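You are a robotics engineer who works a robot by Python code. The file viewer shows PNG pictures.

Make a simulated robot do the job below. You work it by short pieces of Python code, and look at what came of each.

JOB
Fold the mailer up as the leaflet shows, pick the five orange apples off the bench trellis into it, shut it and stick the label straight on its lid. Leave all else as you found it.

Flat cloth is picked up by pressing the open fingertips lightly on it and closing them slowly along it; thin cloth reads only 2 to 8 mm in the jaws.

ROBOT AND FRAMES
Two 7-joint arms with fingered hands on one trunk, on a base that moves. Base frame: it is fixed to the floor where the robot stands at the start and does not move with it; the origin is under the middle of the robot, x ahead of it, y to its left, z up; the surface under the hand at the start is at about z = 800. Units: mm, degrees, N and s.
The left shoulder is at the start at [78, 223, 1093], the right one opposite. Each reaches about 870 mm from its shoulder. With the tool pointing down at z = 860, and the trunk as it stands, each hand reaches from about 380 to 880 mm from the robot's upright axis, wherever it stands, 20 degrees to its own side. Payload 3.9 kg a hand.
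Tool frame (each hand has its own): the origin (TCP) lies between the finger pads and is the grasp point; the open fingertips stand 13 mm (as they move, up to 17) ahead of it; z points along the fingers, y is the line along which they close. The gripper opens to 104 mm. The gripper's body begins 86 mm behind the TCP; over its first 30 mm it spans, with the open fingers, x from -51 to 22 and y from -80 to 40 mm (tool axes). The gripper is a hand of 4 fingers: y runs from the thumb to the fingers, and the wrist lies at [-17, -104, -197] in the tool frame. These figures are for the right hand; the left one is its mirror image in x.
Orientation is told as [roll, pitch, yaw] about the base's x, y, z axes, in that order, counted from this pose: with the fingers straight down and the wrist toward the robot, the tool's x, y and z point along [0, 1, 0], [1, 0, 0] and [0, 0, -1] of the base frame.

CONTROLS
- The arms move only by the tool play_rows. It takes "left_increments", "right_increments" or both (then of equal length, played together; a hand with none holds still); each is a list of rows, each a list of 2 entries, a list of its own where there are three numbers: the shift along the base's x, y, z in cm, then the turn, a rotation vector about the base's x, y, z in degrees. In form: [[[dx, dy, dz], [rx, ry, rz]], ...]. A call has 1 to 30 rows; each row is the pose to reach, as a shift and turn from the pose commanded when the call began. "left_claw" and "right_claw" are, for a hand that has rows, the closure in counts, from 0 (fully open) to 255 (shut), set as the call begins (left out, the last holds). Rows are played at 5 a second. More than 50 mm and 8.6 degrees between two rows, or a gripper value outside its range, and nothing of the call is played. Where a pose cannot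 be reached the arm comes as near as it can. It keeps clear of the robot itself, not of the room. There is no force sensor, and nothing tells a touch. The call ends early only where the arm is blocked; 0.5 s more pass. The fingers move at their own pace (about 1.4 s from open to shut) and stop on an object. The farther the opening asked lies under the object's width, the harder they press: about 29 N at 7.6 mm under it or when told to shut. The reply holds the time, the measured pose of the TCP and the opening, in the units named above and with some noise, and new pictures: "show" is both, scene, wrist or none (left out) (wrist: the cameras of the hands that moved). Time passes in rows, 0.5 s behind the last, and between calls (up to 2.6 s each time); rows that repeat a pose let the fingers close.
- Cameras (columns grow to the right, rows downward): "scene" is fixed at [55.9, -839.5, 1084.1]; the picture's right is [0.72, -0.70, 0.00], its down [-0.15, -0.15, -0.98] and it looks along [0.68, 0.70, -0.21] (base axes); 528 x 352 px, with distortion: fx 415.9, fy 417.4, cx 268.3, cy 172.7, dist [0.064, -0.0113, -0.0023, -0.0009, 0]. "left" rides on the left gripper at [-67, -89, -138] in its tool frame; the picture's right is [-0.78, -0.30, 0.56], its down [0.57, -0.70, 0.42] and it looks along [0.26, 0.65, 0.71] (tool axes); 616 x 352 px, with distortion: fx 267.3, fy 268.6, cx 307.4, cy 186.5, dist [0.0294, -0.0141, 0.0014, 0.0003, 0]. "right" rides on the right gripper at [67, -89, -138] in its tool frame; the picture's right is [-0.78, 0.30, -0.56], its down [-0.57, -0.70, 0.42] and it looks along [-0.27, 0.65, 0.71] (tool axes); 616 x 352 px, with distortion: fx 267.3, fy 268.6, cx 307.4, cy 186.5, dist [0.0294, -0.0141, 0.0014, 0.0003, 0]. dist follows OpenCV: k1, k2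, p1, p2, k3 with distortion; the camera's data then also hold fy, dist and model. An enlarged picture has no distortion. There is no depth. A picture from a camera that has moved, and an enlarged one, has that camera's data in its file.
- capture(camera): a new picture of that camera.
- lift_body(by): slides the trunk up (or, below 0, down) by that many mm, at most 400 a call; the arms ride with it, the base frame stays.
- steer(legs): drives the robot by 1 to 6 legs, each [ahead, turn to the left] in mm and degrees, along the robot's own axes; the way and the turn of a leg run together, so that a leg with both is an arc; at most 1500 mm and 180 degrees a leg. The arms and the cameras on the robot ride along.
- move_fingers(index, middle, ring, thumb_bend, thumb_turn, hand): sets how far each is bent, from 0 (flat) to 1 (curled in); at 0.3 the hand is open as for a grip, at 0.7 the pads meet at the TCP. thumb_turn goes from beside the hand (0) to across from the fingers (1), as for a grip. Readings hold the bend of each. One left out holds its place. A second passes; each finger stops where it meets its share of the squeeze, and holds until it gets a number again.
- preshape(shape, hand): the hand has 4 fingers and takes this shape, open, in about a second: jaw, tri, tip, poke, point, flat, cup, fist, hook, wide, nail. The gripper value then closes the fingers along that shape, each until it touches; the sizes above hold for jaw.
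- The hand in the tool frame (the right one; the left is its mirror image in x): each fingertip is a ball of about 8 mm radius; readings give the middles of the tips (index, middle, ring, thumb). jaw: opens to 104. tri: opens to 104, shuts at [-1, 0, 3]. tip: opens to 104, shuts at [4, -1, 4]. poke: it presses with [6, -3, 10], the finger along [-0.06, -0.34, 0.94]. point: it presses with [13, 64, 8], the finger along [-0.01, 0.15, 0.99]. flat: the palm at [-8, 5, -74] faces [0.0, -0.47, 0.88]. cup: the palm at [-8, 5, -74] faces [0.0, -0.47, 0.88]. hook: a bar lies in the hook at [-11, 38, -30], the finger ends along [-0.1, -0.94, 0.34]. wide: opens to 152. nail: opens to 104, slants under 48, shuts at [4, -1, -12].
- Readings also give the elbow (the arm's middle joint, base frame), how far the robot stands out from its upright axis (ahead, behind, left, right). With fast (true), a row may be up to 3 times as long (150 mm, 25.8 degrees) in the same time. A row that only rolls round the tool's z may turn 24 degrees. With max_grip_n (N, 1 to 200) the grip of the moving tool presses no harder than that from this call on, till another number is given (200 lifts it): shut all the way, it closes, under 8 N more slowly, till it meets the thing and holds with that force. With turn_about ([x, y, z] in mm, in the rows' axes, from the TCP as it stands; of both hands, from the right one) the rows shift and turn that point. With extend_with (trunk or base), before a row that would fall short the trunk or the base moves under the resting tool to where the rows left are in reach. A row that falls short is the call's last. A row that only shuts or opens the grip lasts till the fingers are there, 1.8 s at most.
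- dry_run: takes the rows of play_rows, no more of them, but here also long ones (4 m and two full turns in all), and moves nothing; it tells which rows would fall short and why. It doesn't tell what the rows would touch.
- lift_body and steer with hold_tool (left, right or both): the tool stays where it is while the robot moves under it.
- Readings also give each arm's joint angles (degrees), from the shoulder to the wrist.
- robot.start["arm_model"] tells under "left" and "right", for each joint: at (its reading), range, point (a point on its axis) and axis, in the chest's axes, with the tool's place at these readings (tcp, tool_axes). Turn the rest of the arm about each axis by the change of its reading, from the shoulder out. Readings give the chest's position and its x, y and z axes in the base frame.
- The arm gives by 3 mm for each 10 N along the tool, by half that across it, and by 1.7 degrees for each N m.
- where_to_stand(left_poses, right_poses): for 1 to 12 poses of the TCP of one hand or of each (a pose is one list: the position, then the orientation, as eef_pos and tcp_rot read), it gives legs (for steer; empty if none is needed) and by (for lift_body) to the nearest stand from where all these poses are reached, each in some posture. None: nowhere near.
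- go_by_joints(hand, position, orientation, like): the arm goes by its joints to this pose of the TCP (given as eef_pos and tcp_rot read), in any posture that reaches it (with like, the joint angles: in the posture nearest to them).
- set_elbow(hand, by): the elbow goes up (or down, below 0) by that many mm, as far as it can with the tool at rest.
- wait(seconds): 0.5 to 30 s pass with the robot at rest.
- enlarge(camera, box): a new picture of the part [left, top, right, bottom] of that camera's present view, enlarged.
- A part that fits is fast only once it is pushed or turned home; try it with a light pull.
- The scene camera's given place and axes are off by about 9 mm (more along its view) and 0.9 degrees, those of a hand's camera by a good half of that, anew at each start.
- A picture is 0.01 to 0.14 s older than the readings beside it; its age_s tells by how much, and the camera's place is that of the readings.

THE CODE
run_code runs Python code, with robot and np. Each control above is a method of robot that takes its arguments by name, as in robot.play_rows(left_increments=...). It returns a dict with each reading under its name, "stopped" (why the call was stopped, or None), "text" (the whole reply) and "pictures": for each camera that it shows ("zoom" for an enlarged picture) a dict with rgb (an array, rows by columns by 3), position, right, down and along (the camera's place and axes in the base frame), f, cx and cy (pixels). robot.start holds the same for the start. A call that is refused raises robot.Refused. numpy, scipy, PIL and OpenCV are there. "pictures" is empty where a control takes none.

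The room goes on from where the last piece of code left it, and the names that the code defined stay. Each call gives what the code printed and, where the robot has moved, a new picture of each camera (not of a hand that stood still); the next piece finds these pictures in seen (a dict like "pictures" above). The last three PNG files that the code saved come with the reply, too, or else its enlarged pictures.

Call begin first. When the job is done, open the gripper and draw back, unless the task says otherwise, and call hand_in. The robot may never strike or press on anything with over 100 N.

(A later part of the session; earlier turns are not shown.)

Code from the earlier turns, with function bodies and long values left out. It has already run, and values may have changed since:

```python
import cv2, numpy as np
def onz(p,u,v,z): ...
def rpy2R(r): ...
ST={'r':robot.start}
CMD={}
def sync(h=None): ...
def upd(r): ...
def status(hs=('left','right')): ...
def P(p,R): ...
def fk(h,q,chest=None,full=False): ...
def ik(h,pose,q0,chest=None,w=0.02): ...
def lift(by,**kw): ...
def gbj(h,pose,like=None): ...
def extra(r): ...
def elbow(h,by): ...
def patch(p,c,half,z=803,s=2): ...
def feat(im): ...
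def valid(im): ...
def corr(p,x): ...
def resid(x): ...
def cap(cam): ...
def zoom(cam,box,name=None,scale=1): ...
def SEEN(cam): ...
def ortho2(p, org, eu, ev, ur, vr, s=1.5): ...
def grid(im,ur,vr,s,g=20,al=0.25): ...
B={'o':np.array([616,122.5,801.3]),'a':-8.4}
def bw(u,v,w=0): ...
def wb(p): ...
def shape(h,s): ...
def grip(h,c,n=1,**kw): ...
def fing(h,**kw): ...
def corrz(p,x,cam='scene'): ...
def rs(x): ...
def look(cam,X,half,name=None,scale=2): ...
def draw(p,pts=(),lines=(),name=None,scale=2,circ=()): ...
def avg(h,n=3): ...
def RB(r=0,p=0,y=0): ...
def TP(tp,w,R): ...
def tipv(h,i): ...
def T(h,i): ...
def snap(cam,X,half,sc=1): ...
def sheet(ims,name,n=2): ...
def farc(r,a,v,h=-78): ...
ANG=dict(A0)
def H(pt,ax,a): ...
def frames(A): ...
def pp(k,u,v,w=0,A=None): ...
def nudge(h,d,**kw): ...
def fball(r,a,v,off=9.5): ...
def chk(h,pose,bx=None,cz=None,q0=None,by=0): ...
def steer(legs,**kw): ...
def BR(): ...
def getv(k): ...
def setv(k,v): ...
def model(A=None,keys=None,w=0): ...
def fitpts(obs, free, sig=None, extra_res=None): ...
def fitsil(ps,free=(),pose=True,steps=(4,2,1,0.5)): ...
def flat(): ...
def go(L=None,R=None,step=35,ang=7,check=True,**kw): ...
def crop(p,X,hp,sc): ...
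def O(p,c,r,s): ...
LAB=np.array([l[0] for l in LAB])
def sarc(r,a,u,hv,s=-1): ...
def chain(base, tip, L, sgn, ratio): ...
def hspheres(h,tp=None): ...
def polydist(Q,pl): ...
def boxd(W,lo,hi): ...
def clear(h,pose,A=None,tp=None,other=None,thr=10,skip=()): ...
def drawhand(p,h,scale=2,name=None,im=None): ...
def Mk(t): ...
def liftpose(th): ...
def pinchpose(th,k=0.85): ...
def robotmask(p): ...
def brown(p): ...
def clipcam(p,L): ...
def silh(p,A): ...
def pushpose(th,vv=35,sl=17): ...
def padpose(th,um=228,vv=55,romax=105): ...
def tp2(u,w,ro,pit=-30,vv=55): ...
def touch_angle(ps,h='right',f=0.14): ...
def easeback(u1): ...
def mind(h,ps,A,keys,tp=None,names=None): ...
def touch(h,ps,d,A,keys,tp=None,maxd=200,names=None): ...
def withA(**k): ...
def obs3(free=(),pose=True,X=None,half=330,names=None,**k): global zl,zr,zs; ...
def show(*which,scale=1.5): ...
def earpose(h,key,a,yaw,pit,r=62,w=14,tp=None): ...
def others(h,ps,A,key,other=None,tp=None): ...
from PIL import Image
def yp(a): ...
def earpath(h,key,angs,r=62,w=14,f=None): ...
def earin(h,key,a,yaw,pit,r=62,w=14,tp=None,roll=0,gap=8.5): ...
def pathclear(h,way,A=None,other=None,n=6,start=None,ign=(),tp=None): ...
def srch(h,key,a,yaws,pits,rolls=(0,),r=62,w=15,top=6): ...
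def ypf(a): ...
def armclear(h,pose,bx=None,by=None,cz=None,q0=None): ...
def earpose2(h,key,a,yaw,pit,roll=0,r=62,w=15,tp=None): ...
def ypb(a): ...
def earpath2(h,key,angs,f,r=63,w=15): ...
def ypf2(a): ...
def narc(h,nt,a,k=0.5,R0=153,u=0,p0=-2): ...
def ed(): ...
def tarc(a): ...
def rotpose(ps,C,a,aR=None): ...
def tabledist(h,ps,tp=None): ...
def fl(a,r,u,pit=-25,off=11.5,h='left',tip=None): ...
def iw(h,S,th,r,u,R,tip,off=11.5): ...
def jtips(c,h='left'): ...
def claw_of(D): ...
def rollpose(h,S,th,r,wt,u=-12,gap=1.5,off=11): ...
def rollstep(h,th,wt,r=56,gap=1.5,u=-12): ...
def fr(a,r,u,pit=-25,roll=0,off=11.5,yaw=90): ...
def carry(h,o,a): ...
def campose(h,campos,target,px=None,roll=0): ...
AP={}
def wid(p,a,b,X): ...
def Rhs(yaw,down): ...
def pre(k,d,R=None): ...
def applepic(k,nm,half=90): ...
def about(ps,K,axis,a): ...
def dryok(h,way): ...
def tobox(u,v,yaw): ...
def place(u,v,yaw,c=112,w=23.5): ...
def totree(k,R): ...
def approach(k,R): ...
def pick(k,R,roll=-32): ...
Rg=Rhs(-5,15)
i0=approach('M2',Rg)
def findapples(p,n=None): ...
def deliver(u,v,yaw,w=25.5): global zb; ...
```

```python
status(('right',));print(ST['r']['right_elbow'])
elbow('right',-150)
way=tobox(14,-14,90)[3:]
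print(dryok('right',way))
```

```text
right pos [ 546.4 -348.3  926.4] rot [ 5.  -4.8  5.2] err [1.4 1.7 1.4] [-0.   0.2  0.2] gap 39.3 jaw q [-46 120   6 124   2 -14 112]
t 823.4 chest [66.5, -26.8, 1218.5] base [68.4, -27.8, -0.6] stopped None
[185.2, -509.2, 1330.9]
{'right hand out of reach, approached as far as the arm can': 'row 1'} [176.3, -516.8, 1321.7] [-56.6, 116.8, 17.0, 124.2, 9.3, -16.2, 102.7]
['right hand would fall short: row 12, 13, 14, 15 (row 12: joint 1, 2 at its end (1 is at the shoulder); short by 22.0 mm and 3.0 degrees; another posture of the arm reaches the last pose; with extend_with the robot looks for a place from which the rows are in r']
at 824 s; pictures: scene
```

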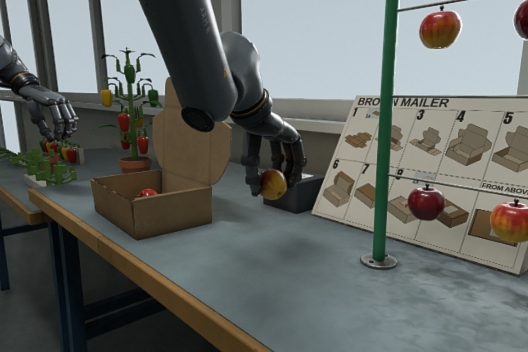

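```python
q0=np.array(ST['r']['right_joint angles'],float)
def stray(h,q0,q1):
    Q=[fk(h,q0+(q1-q0)*f) for f in np.linspace(0,1,11)]
    return np.array([q[0] for q in Q]).round()
for like in ([30,70,-60,125,30,-45,60],[-14,100,-20,131,29,-28,73],[0,40,-30,125,0,-80,70]):
    for tgt in (CMD['right'],way[0]):
        s=ik('right',tgt,like);print(s[0].round(),round(s[1]),round(s[2]));S_=stray('right',q0,s[0]);print('   ',S_[[2,4,6,8]].tolist())
```

```text
[ 22. 108. -60. 131.  19. -22.  86.] 0 0
    [[545.0, -367.0, 930.0], [544.0, -376.0, 931.0], [544.0, -376.0, 931.0], [545.0, -367.0, 928.0]]
[ 34.  98. -59. 140.  74. -24.   2.] 0 0
    [[544.0, -365.0, 934.0], [539.0, -358.0, 934.0], [532.0, -328.0, 929.0], [521.0, -279.0, 925.0]]
[-14. 101. -20. 131.  30. -27.  72.] 0 0
    [[548.0, -366.0, 933.0], [548.0, -375.0, 935.0], [547.0, -375.0, 934.0], [546.0, -367.0, 930.0]]
[  8.  89. -30. 139.  74. -34.  -3.] 0 0
    [[548.0, -372.0, 937.0], [543.0, -371.0, 937.0], [534.0, -343.0, 930.0], [521.0, -291.0, 924.0]]
[-16.  54.  -0. 132.  39. -60.  28.] 0 0
    [[560.0, -406.0, 953.0], [558.0, -441.0, 961.0], [550.0, -445.0, 951.0], [545.0, -413.0, 934.0]]
[ -7.  47.  -6. 137.  63. -71. -18.] 0 0
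    [[554.0, -413.0, 948.0], [539.0, -437.0, 941.0], [522.0, -407.0, 919.0], [511.0, -329.0, 907.0]]
at 824 s; pictures: none, as the robot has not moved
```

```python
gbj('right',CMD['right'],like=[22,108,-60,131,19,-22,86])
def deliver2(u,v,yaw,w=25.5):
    way=tobox(u,v,yaw)[3:]
    go(R=way,step=35,ang=7,quiet=True)
    print(ST['r']['right_fingertips'],ST['r']['right_finger_gap'])
    assert ST['r']['right_finger_gap']>34
    place(u,v,yaw,w=w)
    go(R=P(bw(0,-110,150),RB(0,0,80)),step=30,quiet=True)
    upd(robot.wait(seconds=1))
    global zb
    zb=look('right',bw(0,0,25),175)
    draw(zb,lines=model(keys=['floor']),name='a.png',scale=2)
def deliver(u,v,yaw,w=25.5):
    way=tobox(u,v,yaw)
    go(R=way[:3],step=35,ang=7,quiet=True)
    if dryok('right',way[3:])!='ok':
        q0=np.array(ST['r']['right_joint angles'],float);q1=ik('right',CMD['right'],[22,108,-60,131,19,-22,86])[0]
        dev=np.linalg.norm(stray('right',q0,q1)-CMD['right'][0],axis=1).max();print('posture',q0.round(),dev)
        assert dev<60
        gbj('right',CMD['right'],like=q1)
    deliver2(u,v,yaw,w)
deliver2(14,-14,90)
```

```text
right pos [ 545.9 -351.   924.8] rot [ 5.1 -4.9  4.9] err [ 0.9 -1.  -0.2] [ 0.1  0.1 -0.1] gap 40.0 jaw q [ 16 107 -54 131  20 -22  86]
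t 827.7 chest [67.4, -25.9, 1220.6] base [68.4, -27.8, -0.5] stopped None
[[9.1, 26.3, 4.5], [-11.2, 29.5, 3.2], [-31.3, 21.8, 0.4], [0.0, -30.3, 3.1]] 39.9
right pos [520.9 -25.5 826.8] rot [-0.1 -0.1 84. ] err [-1.   0.4 -0.2] [ 0.1 -0.1  0.1] gap 39.8 jaw q [ 53  51 -78 114  71 -40 -14]
t 833.5 chest [67.2, -26.5, 1220.8] base [68.4, -27.8, -0.5] stopped None
right 112 [[9.3, 36.6, 4.6], [-10.2, 37.4, 4.8], [-32.4, 37.2, 0.2], [0.2, -37.9, 2.3]] [0.48, 0.48, 0.48, 0.48, 1.0] 58.0 {}
at 839 s; pictures: scene, right, a.png
```

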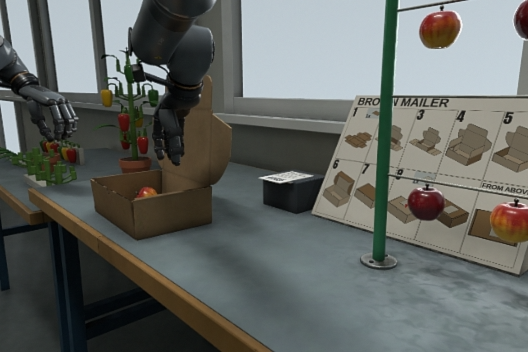

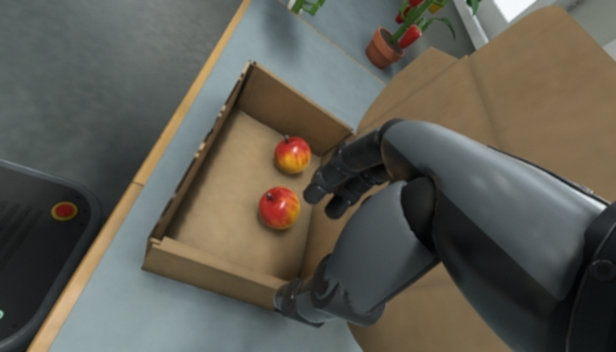

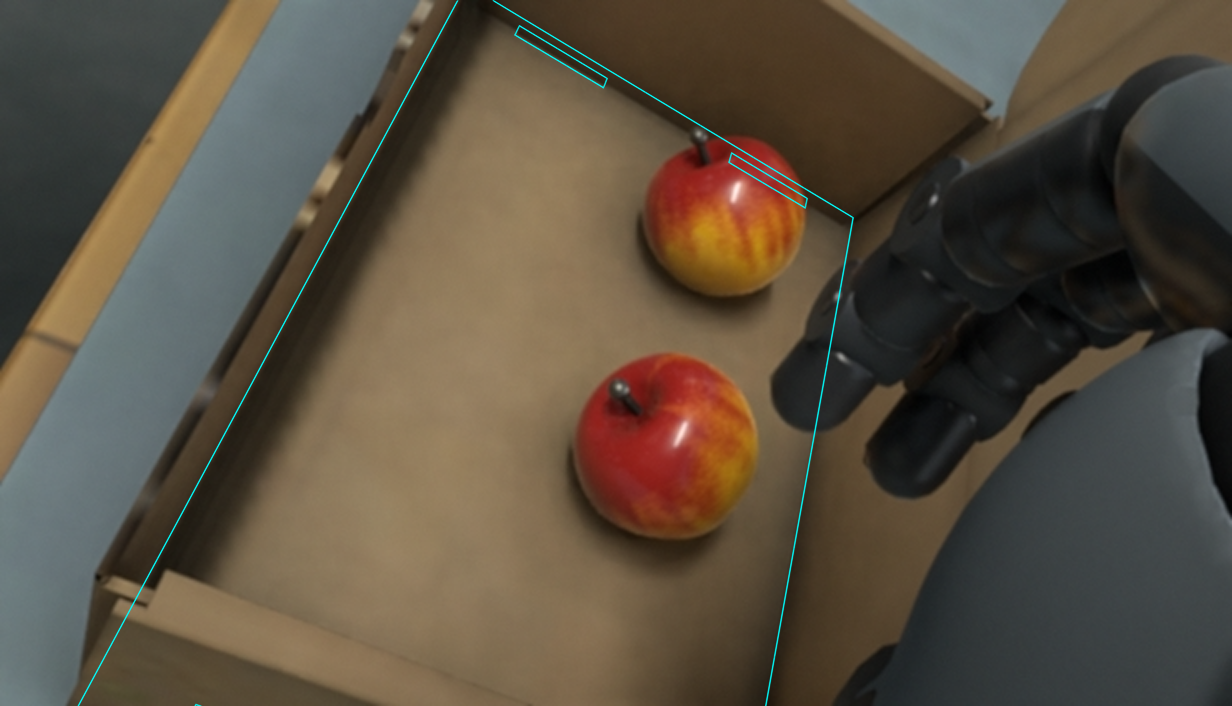

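```python
def apos(p,pts,s=2): return [wb(onz(*O(p,*c,s),801.5+25)).round() for c in pts]
print(apos(zb,[(724,215),(665,446)]))
AP['B2']=AP['B2']+[1.5,1.5,-1]
Rg=Rhs(-5,32)
print(chk('right',about(pre('B2',-3,Rg),AP['B2']+[0,0,27],-Rg[:,1],-30),q0=[20,10,50,100,0,-40,60]))
i0=approach('B2',Rg)
Image.fromarray(i0).resize((1232,704)).save('a.png')
```

```text
[array([20., 68., 25.]), array([ 21., -20.,  25.])]
q [19.  6. 49. 74. 17. -4. 63.] e 0 0 elbow [ 254. -298.  957.] wrist [ 467. -571.  912.]
right pos [ 535.3 -679.7  989.7] rot [ 48.4   3.4 -93. ] err [-5.8  3.  10.5] [4.1 9.3 2.3] gap 73.0 jaw q [ 106  127 -148  110    6  -35  174]
t 847.5 chest [67.7, -25.3, 1212.8] base [68.4, -27.8, -0.5] stopped None
Traceback (most recent call last):
  File "code186", line 6, in <module>
    i0=approach('B2',Rg)
  File "code181", line 9, in approach
    go(R=pre(k,55,R),step=20,quiet=True)
    ~~^^^^^^^^^^^^^^^^^^^^^^^^^^^^^^^^^^
  File "code42", line 10, in go
    raise RuntimeError('DRY: '+' | '.join(l[:330] for l in t.split('\n') if 'fall short' in l))
RuntimeError: DRY: right hand would fall short: row 1, 2, 3 (row 1: joint 3, 7 at its end (1 is at the shoulder); short by 20.0 mm and 0.0 degrees; another posture of the arm reaches the last pose; with extend_with the robot looks for a place from which the rows are in reach)
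at 848 s; pictures: scene, right
```

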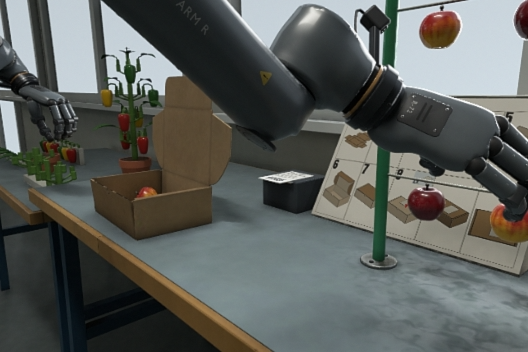

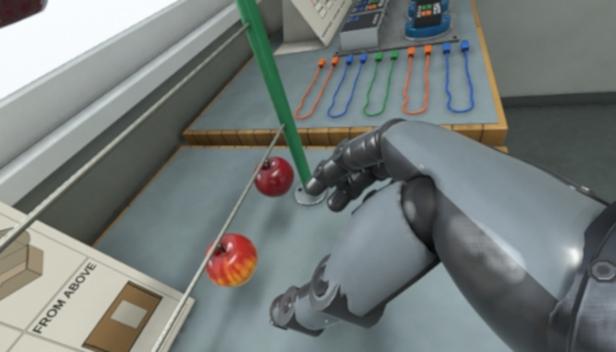

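```python
sync('right')
w=totree('B2',Rg)
print(dryok('right',[w[2],w[1]]))
go(R=[w[2]],step=25,ang=5,check=False)
print(ST['r']['right_elbow'])
go(R=[w[1]],step=25,ang=5)
print(ST['r']['right_elbow'])
```

```text
ok
right pos [ 516.6 -540.8  959.5] rot [ 35.1  -9.9 -55.1] err [-3.4  0.5 -0.5] [ 0.1 -0.  -0.1] gap 73.0 jaw q [  99  133 -147  120  -26  -22  163]
t 849.8 chest [67.5, -26.3, 1212.9] base [68.4, -27.8, -0.5] stopped None
[48.8, -509.8, 1277.8]
right pos [ 541.  -350.   932.6] rot [ 5.  -5.   5.1] err [ 1.   0.  -2.4] [ 0.  -0.   0.1] gap 73.0 jaw q [  72  111 -111  134   17  -21   86]
t 853.0 chest [66.8, -26.7, 1216.5] base [68.4, -27.8, -0.5] stopped None
[156.1, -527.2, 1303.5]
at 853 s; pictures: scene, right
```

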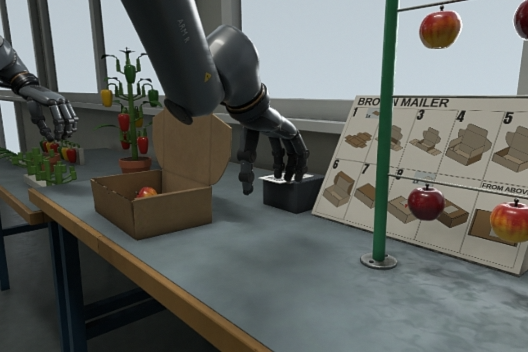

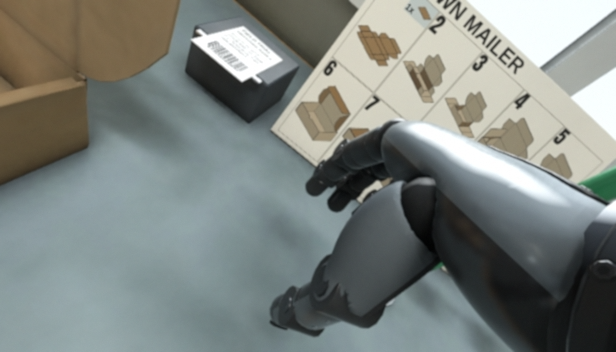

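```python
def swivel(h,like,maxdev=35,via=()):
    pose=CMD[h];q=np.array(ST['r'][h+'_joint angles'],float);seq=[]
    for tgt in list(via)+[like]:
        q1=ik(h,pose,tgt)[0]
        for it in range(8):
            for f in (1,0.7,0.5,0.35,0.25,0.15):
                s=ik(h,pose,q+(q1-q)*f);dev=np.linalg.norm(stray(h,q,s[0])-pose[0],axis=1).max()
                if dev<maxdev and s[1]<2: break
            seq.append(s[0]);q=s[0]
            if f==1: break
    print([x.round().tolist() for x in seq])
    for x in seq: gbj(h,pose,like=x)
swivel('right',[-10,45,-5,132,30,-70,35],via=[[-14,100,-20,131,29,-28,73]])
w=totree('B2',Rg)
go(R=w[2:],step=35)
go(R=pre('B2',55,Rg),step=20)
i0=applepic('B2','');Image.fromarray(i0).resize((1232,704)).save('a.png')
```

```text
[[-15.0, 111.0, -21.0, 131.0, 22.0, -20.0, 87.0], [-15.0, 48.0, 3.0, 134.0, 39.0, -66.0, 24.0]]
right pos [ 540.5 -349.2  935.1] rot [ 5.1 -5.   5.1] err [0.5 0.8 0.1] [0.1 0.  0.1] gap 73.0 jaw q [ 107  111 -148  133   17  -21   84]
t 856.4 chest [67.5, -26.8, 1214.7] base [68.4, -27.8, -0.5] stopped None
right pos [ 540.6 -350.3  935.2] rot [ 5.  -5.1  4.8] err [ 0.6 -0.3  0.2] [ 0.  -0.1 -0.2] gap 73.0 jaw q [-15  49   3 134  40 -66  24]
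t 860.9 chest [67.7, -26.1, 1214.6] base [68.4, -27.8, -0.5] stopped None
right pos [ 538.5 -682.7  976.5] rot [ 58.   0. -95.] err [-2.6 -0.  -2.7] [-0. -0. -0.] gap 73.0 jaw q [ -1  12  38 108  -3 -51  84]
t 864.8 chest [67.5, -25.7, 1214.9] base [68.4, -27.8, -0.5] stopped None
right pos [ 588.8 -687.7  945.1] rot [ 57.9  -0.2 -95.1] err [-3.  -0.6 -2.3] [-0.2  0.1 -0.1] gap 73.0 jaw q [  5  13  36  96  -8 -45  87]
t 866.5 chest [67.6, -26.1, 1214.7] base [68.4, -27.8, -0.6] stopped None
at 866 s; pictures: scene, right, a.png
```

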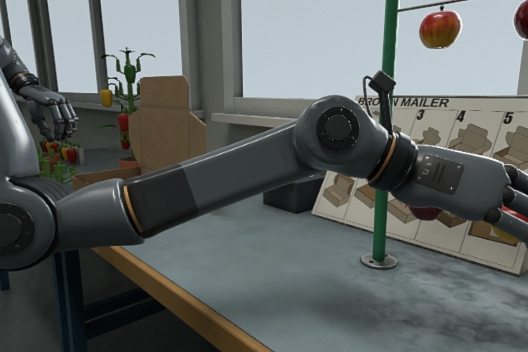

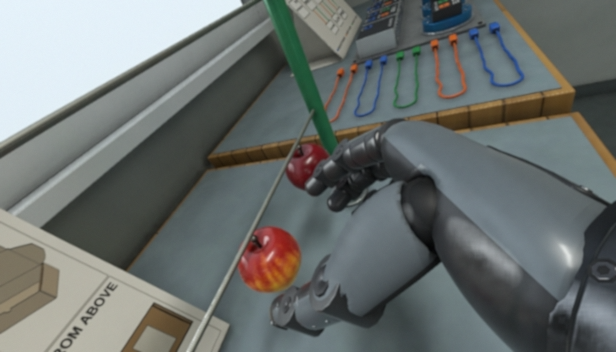

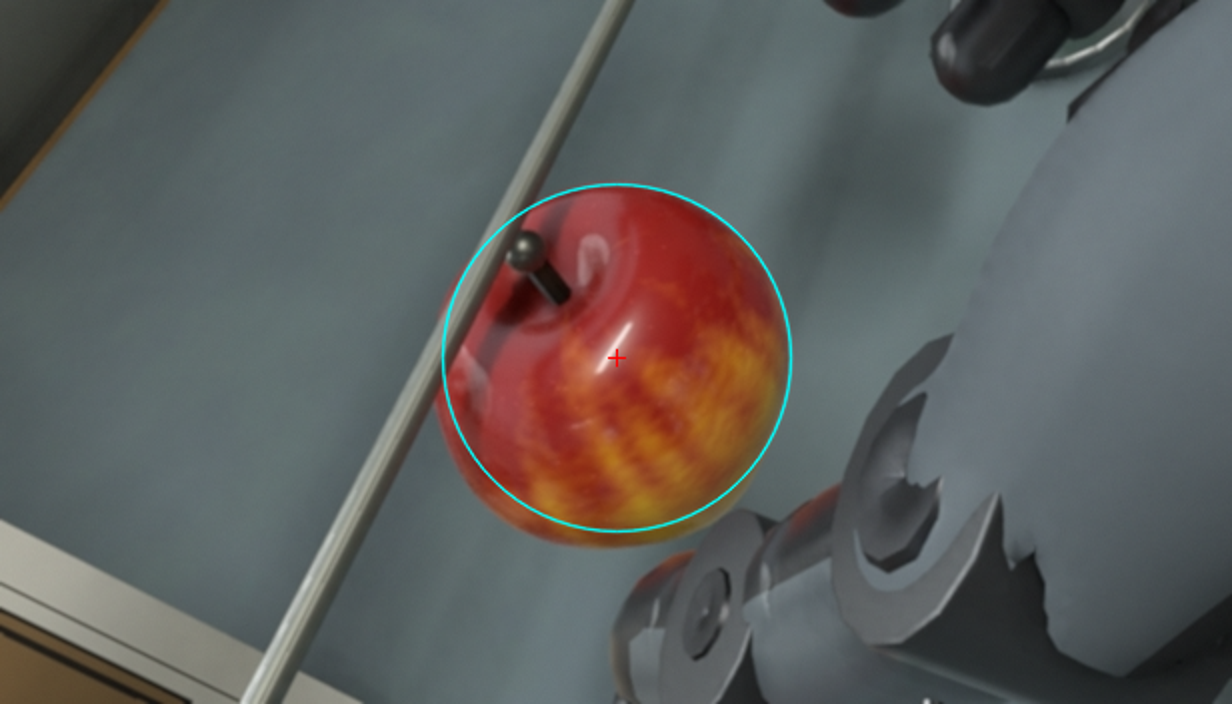

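```python
print(ST['r']['right_elbow'])
sheet(pick('B2',Rg,roll=-30),'a.png');print(ST['r']['right_elbow'])
```

```text
[188.0, -332.3, 939.9]
right 255 [[9.1, 27.4, 4.2], [-11.1, 30.4, 4.6], [-30.3, 22.8, 0.4], [0.5, -29.4, 3.2]] [0.55, 0.53, 0.59, 0.55, 1.0] 42.4 {}
right pos [ 656.1 -693.2  922.2] rot [ 88.   -0.2 -94.9] err [ 1.9 -0.6  0.3] [-0.2  0.   0.1] gap 41.8 jaw q [ 19   7  48  69 -13   1  93]
t 873.0 chest [67.8, -26.1, 1214.7] base [68.4, -27.8, -0.5] stopped None
right pos [ 645.7 -692.5  910.3] rot [ 88.   -0.1 -94.9] err [1.1 0.1 1.2] [-0.1  0.   0.1] gap 41.5 jaw q [ 18   7  48  69 -12   3  94]
t 874.5 chest [67.6, -26.2, 1214.7] base [68.4, -27.8, -0.5] stopped None
[[9.1, 27.4, 4.2], [-11.4, 29.3, 3.7], [-30.3, 22.8, 0.4], [0.8, -29.9, 3.1]]
[246.0, -301.6, 949.8]
at 875 s; pictures: scene, right, a.png
```

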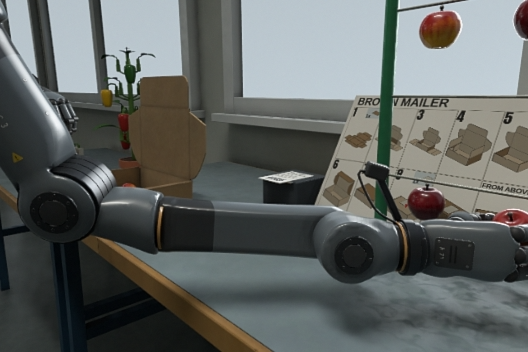

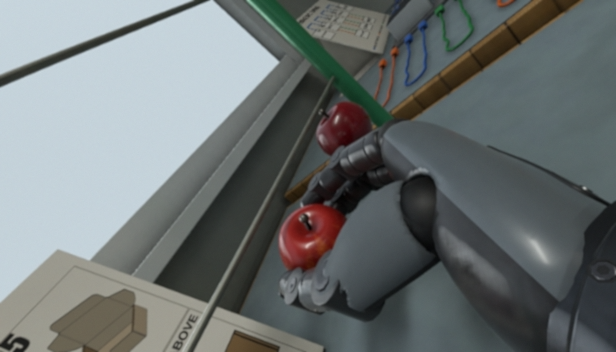

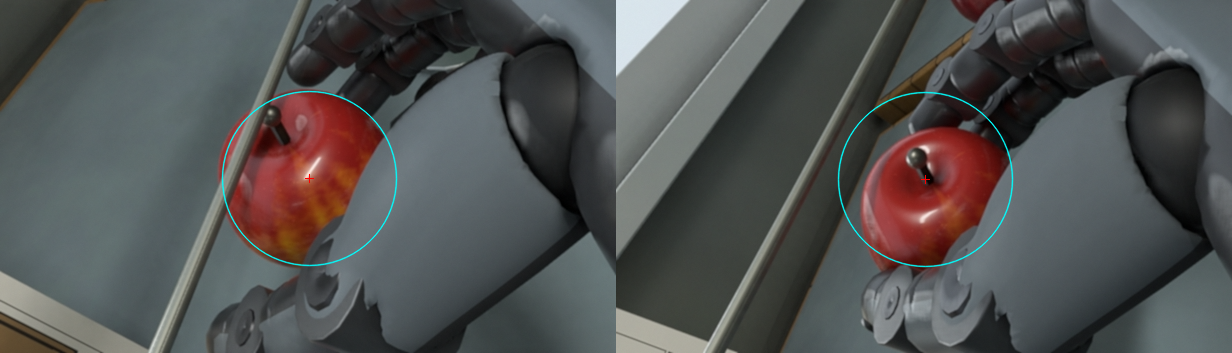

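```python
way=tobox(0,0,90)
go(R=way[:2],step=35,ang=7)
zs=look('scene',bw(0,0,110),330);zl=cap('left')
draw(zs,lines=model(),name='a.png',scale=1.5);draw(zl,lines=model(),name='b.png',scale=2)
```

```text
right pos [ 535.2 -544.9  986.2] rot [ 34.8 -10.1 -55.2] err [0.2 1.4 1.2] [-0.2  0.1 -0.2] gap 41.1 jaw q [-48  70  22 124  16 -35 109]
t 877.6 chest [67.7, -25.9, 1215.1] base [68.4, -27.8, -0.5] stopped None
at 878 s; pictures: scene, right, a.png, b.png
```

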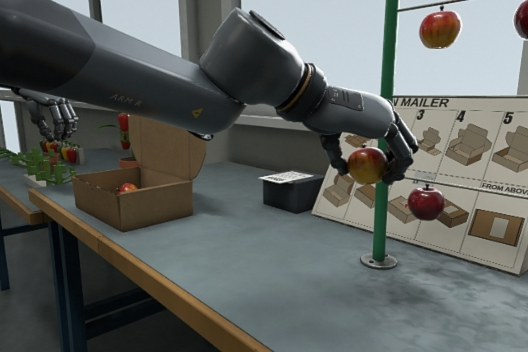

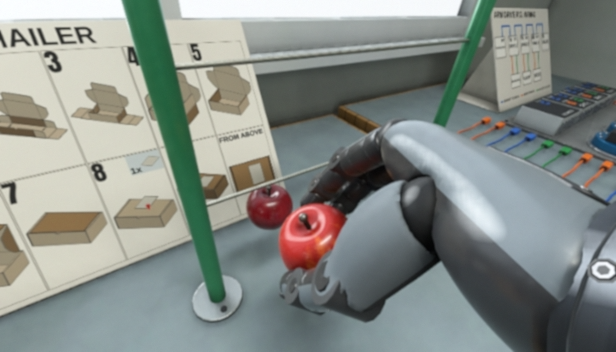

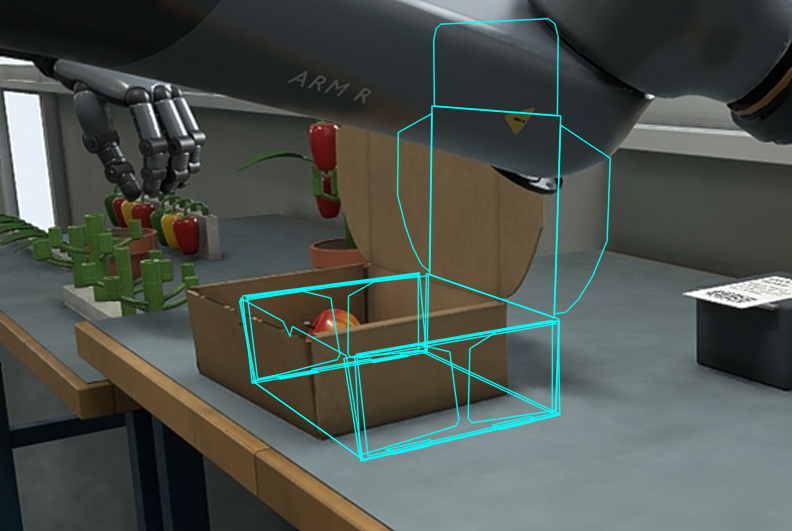

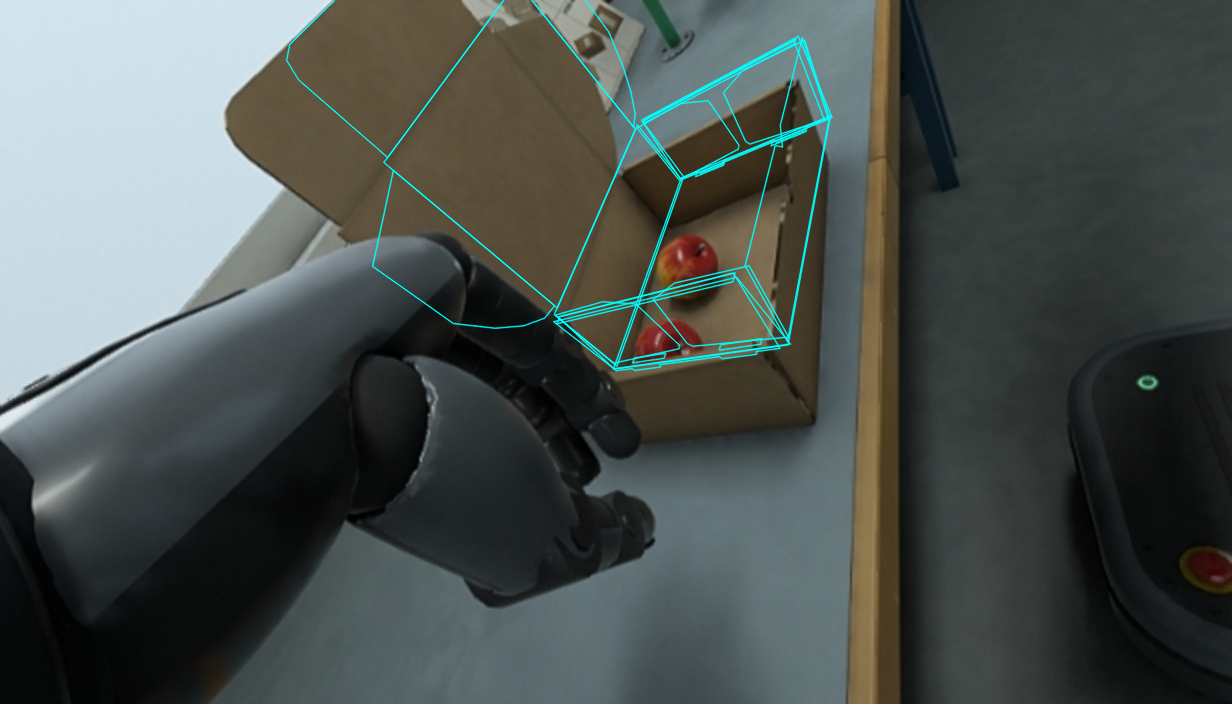

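```python
fitpts([(zs,'floor',-82.5,-127,323,439,1.5,-3),(zs,'floor',82.5,-127,509,396,1.5,-3),(zs,'floor',-82.5,127,199,373,1.5,-3),(zl,'floor',-82.5,127,815,424,2,-3),(zl,'floor',-82.5,-127,829,163,2,-3)],['x','y','a'],sig=200)
zs=look('scene',bw(0,0,110),330)
fitsil([zs,zl],['Lid','DR','DL','Tk'],pose=True)
draw(zs,lines=model(),name='a.png',scale=1.5);draw(zl,lines=model(),name='b.png',scale=2)
z=look('scene',[790,-200,870],160);draw(z,lines=[list(LAB)+[LAB[0]]],name='c.png',scale=2)
```

```text
{'x': 502.1, 'y': 61.2, 'a': -1.2} res [ 0.3  1.9  0.1 -0.6  1.1  0.7  1.2  2.6 -0.1 -0.7]
{'x': 502.1, 'y': 64.2, 'a': -0.9, 'Lid': 10.8, 'DR': -1.0, 'DL': 11.2, 'Tk': -22.5}
at 878 s; pictures: a.png, b.png, c.png
```

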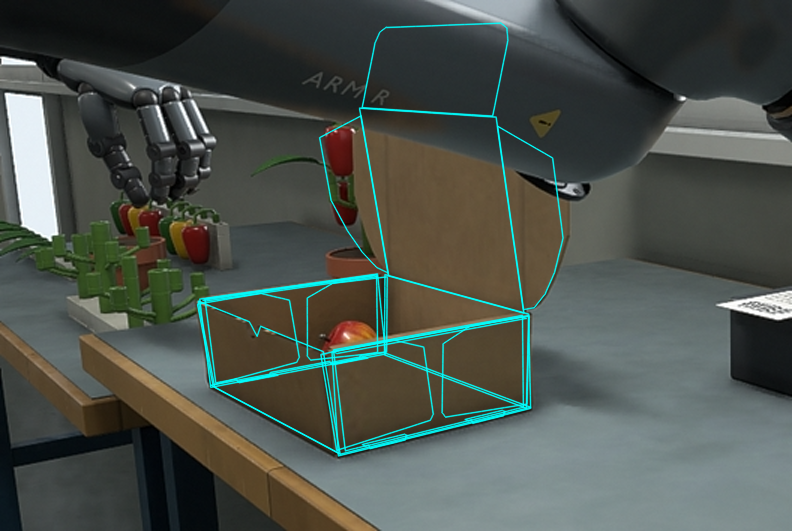

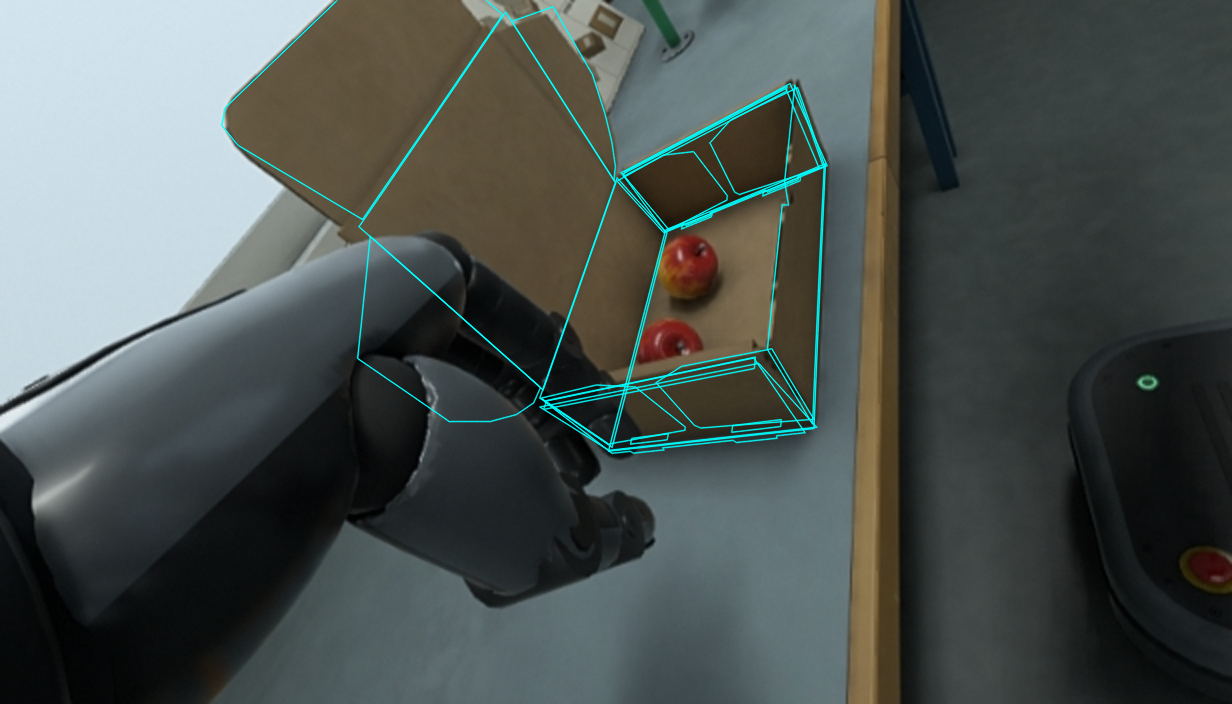

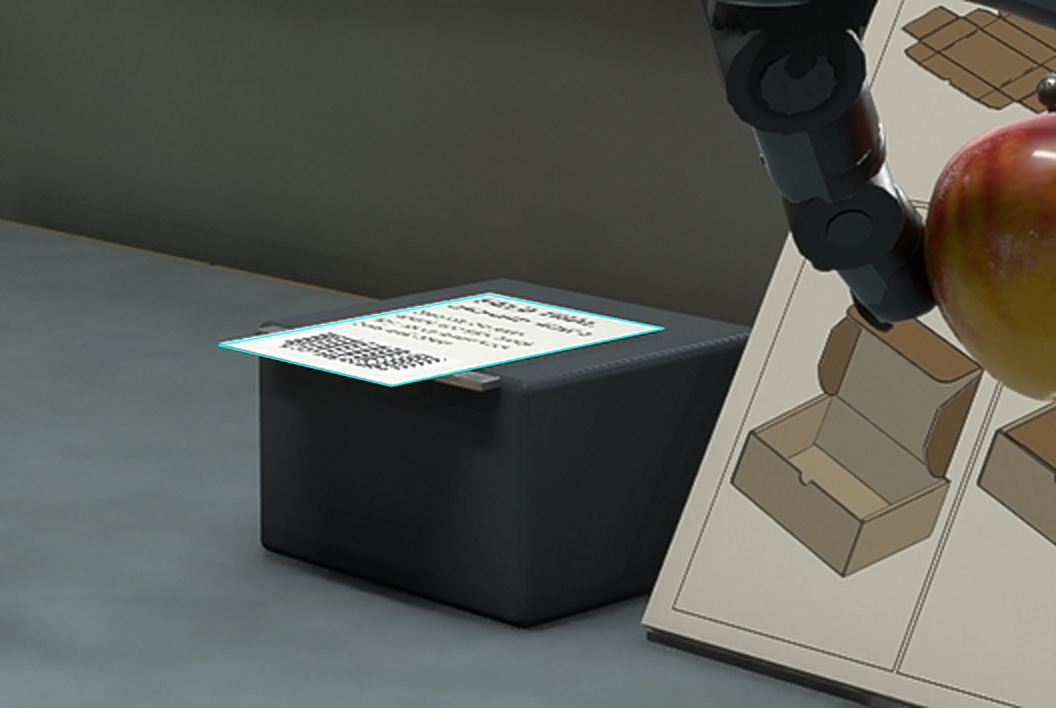

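```python
ANG.update(Lid=0,Tk=0,DL=2,DR=0);B['o'][:2]=[502.1,62];B['a']=-1.1
fitsil([zs,zl],['Lid'],pose=False)
print(apos(zl,[(688,267),(670,350)]))
lift(100,hold_tool='both')
way=tobox(-36,30,90)
print(dryok('right',way[2:]))
go(R=way[2:4],step=35,ang=7)
obs3([],pose=True);show('s','l','r')
```

```text
{'Lid': 6.0}
[array([ 20., -23.,  25.]), array([20., 63., 25.])]
left pos [425.4 297.4 963. ] rot [  0.2 -10.2 -60. ] err [0. 0. 0.] [0. 0. 0.] gap 11.8 jaw q [-22  20  25 130  74 -94 -59]
right pos [ 535.7 -545.2  986.1] rot [ 34.9 -10.1 -55.2] err [0. 0. 0.] [0. 0. 0.] gap 40.2 jaw q [-36  59   5 113   0 -29 111]
t 879.6 chest [66.9, -26.5, 1312.7] base [68.4, -27.8, -0.5] stopped None
ok
right pos [ 497.6 -223.1  925.1] rot [ 0.  -4.9 55.2] err [-2.4 -3.1  0.1] [-0.1  0.1  0.2] gap 40.1 jaw q [ 43  88 -87 129  44 -12  19]
t 883.8 chest [66.4, -25.4, 1315.9] base [68.4, -27.8, -0.5] stopped None
{'x': 503.1, 'y': 63.0, 'a': -0.8}
at 884 s; pictures: scene, right, a.png, b.png, c.png
```

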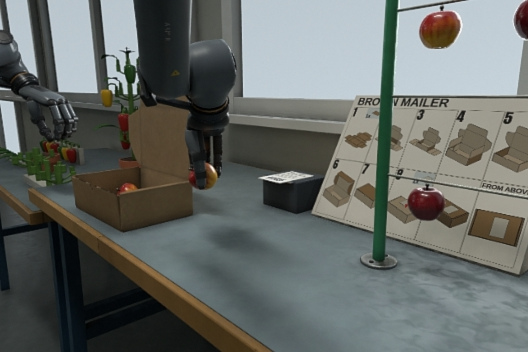

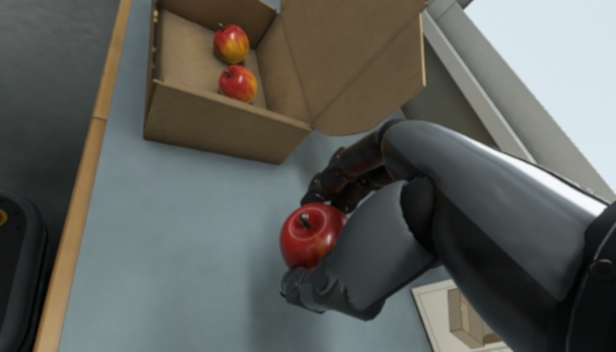

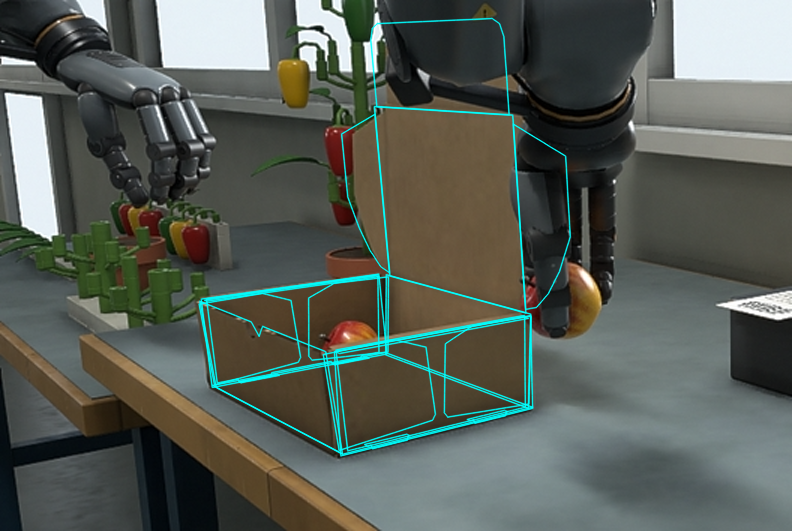

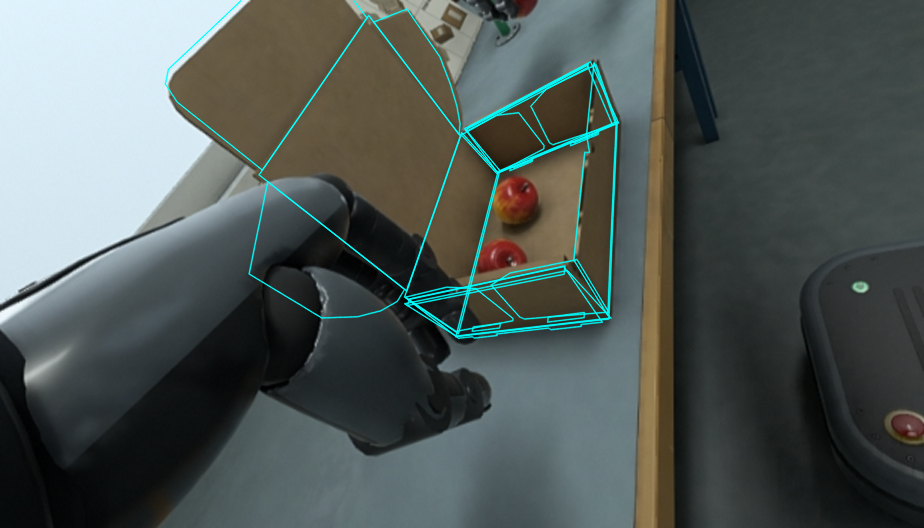

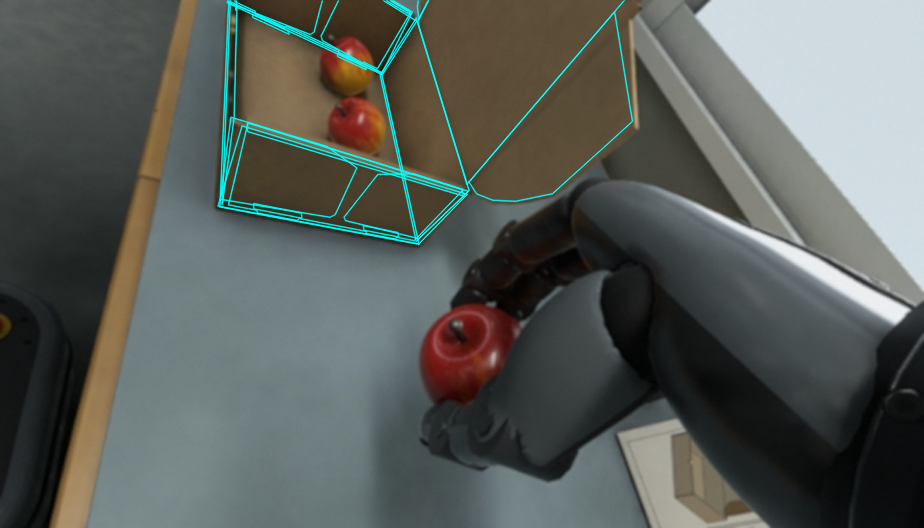

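```python
ANG['Lid']=3.5
def deliver3(u,v,yaw,w=25.5):
    way=tobox(u,v,yaw)[4:]
    way=[P(bw(min(u,0),-130,135),RB(0,-3,min(yaw,75)))]+way
    pathclear('right',way+[P(bw(u,v,w),RB(0,0,yaw))],other=CMD['left'])
    go(R=way,step=35,ang=7,quiet=True)
    assert ST['r']['right_finger_gap']>34
    place(u,v,yaw,w=w)
    go(R=P(bw(0,-110,150),RB(0,0,80)),step=30)
    upd(robot.wait(seconds=1))
    global zb
    zb=look('right',bw(0,0,25),175)
    draw(zb,lines=model(keys=['floor']),name='a.png',scale=2)
deliver3(-38,55,90)
```

```text
-> [ -38. -130.  135.] {}
  -> [-38.  15. 125.] {}
  -> [-38.  55. 105.] {}
  -> [-38.  55.  25.] {'EFL:middle': 5, 'EFL:index': 10, 'EFL:ring': 9, 'TL:middle': 9, 'IL:middle': 8, 'IL:ring': 11}
right pos [465.2 118.4 826.5] rot [ 0.2  0.1 89.3] err [-0.7 -0.1 -0.5] [-0.1  0.2  0.1] gap 40.1 jaw q [ 60  22 -98  93  56 -28   4]
t 889.7 chest [67.2, -26.1, 1316.4] base [68.4, -27.8, -0.5] stopped None
right 112 [[10.3, 37.2, 3.6], [-11.6, 39.0, 4.0], [-32.6, 36.7, 0.9], [0.3, -39.1, 3.4]] [0.47, 0.46, 0.48, 0.46, 1.0] 60.9 {}
right pos [499.8 -47.7 949.3] rot [ 0.1  0.  79.2] err [-1.8 -0.7 -2.2] [0.  0.1 0. ] gap 59.3 jaw q [ 66  60 -93 124  65 -30   3]
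t 895.4 chest [67.2, -27.2, 1317.3] base [68.4, -27.8, -0.6] stopped None
at 896 s; pictures: scene, right, a.png
```

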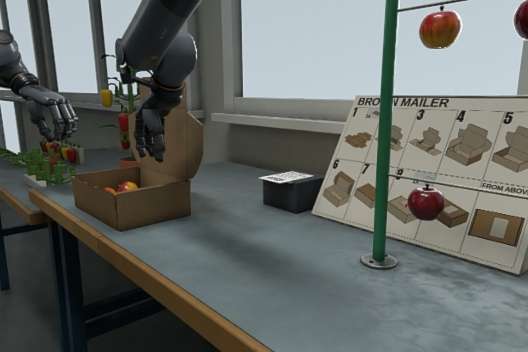

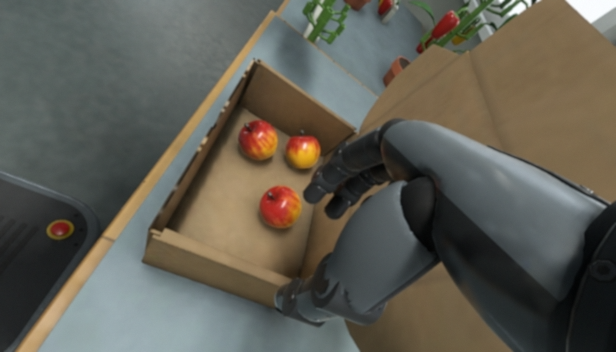

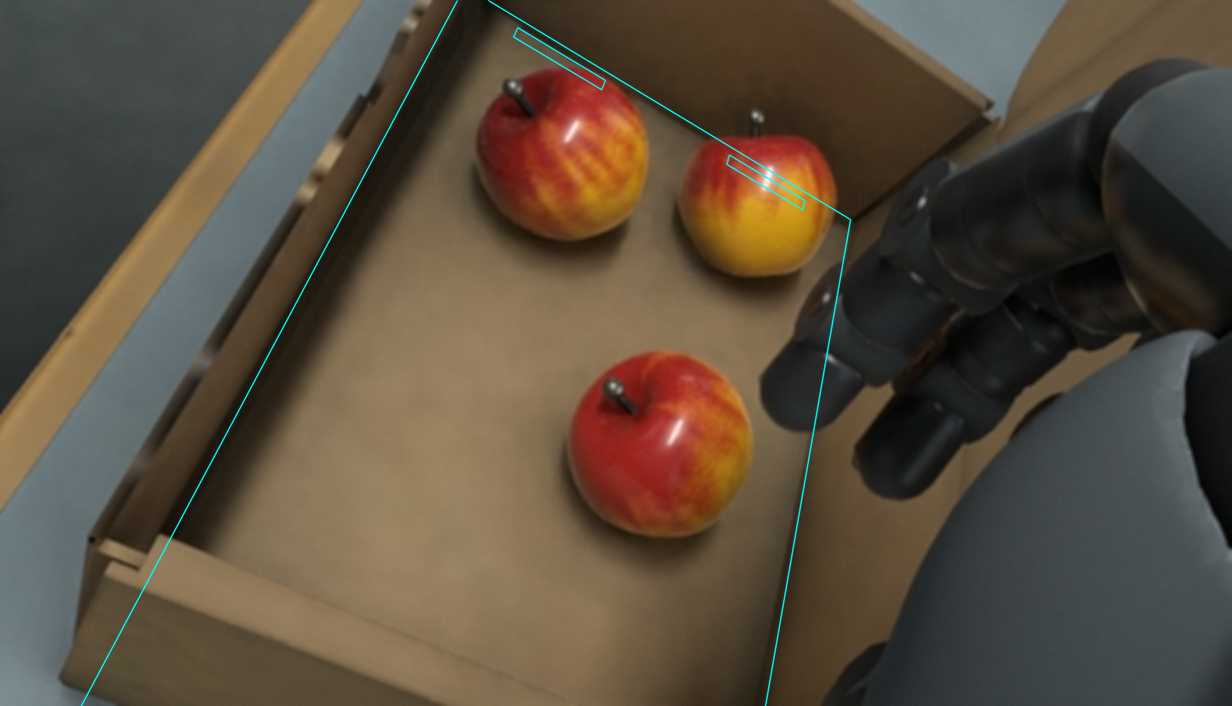

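```python
print(apos(zb,[(563,155),(757,205),(660,443)]))
print(ST['r']['right_elbow']);elbow('right',-130)
Rg=Rhs(4,15)
w=totree('T1',Rg)
go(R=w[0],step=35,rc=90)
go(R=w[1],step=35)
print(ST['r']['right_elbow'],dryok('right',w[2:]+[pre('T1',-3,Rg)]))
```

```text
[array([-35.,  57.,  25.]), array([31., 81., 25.]), array([ 19., -20.,  25.])]
[361.8, -443.2, 1289.0]
{} [295.3, -442.4, 1159.4] [32.5, 50.0, -56.5, 122.6, 61.4, -55.9, -12.5]
right pos [ 499.2 -220.7  932.8] rot [ 0.3 -5.  55.2] err [-0.8 -0.7 -2.2] [0.2 0.2 0.2] gap 68.0 jaw q [  6  77 -40 130  63 -32  -7]
t 899.4 chest [68.1, -26.0, 1313.7] base [68.4, -27.8, -0.6] stopped None
right pos [ 539.1 -352.   935.1] rot [ 5.3 -4.7  4.9] err [-0.9 -2.   0.1] [ 0.3  0.3 -0.1] gap 68.0 jaw q [-17  64 -16 124  30 -41  40]
t 901.4 chest [68.1, -25.9, 1313.8] base [68.4, -27.8, -0.6] stopped None
[95.5, -508.4, 1184.7] ok
at 901 s; pictures: scene, right
```

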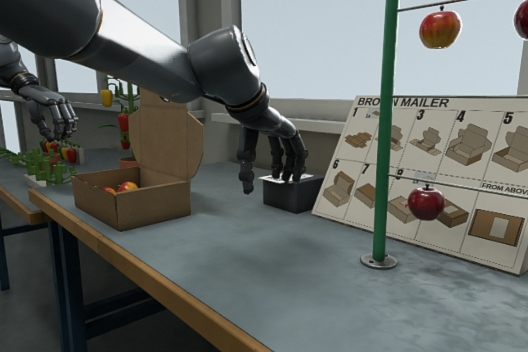

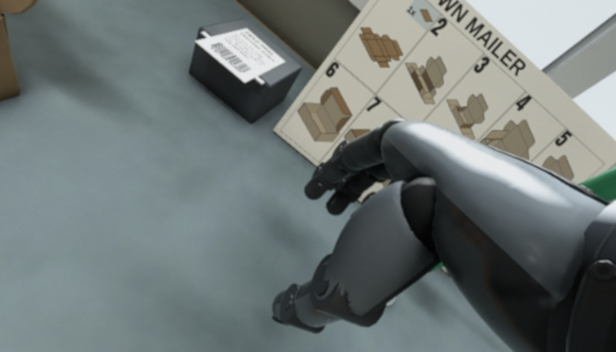

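```python
def postclear(ps,tp=None):
    C,r,nm=hspheres('right',tp);W=C@ps[1].T+ps[0];out=[]
    for Pt in ([647,-504],[624,-881]):
        d=np.linalg.norm(W[:,:2]-Pt,axis=1)-r-11;out.append((round(d.min()),nm[d.argmin()]))
    return out
print(postclear(pre('T1',-3,Rg)),postclear(about(pre('T1',-3,Rg),AP['T1']+[0,0,27],-Rg[:,1],-32)))
go(R=w[2:],step=35)
go(R=pre('T1',55,Rg),step=20)
i0=applepic('T1','',130);Image.fromarray(i0).resize((1232,704)).save('a.png')
```

```text
[(7, 'thumb'), (226, 'ring')] [(-1, 'thumb'), (228, 'ring')]
right pos [ 532.6 -585.9 1186.9] rot [ 75.1   0.3 -85.7] err [-0.4 -1.6 -1. ] [ 0.3 -0.1  0.3] gap 68.0 jaw q [-14  14  31 130   5 -47  97]
t 905.2 chest [68.4, -25.8, 1314.3] base [68.4, -27.8, -0.5] stopped None
right pos [ 591.8 -581.1 1171.6] rot [ 75.1   0.2 -85.7] err [ 1.  -0.8 -0.8] [ 0.2 -0.1  0.3] gap 68.0 jaw q [ -5  14  27 121  -3 -45  98]
t 906.3 chest [68.1, -25.8, 1314.3] base [68.4, -27.8, -0.5] stopped None
at 906 s; pictures: scene, right, a.png
```

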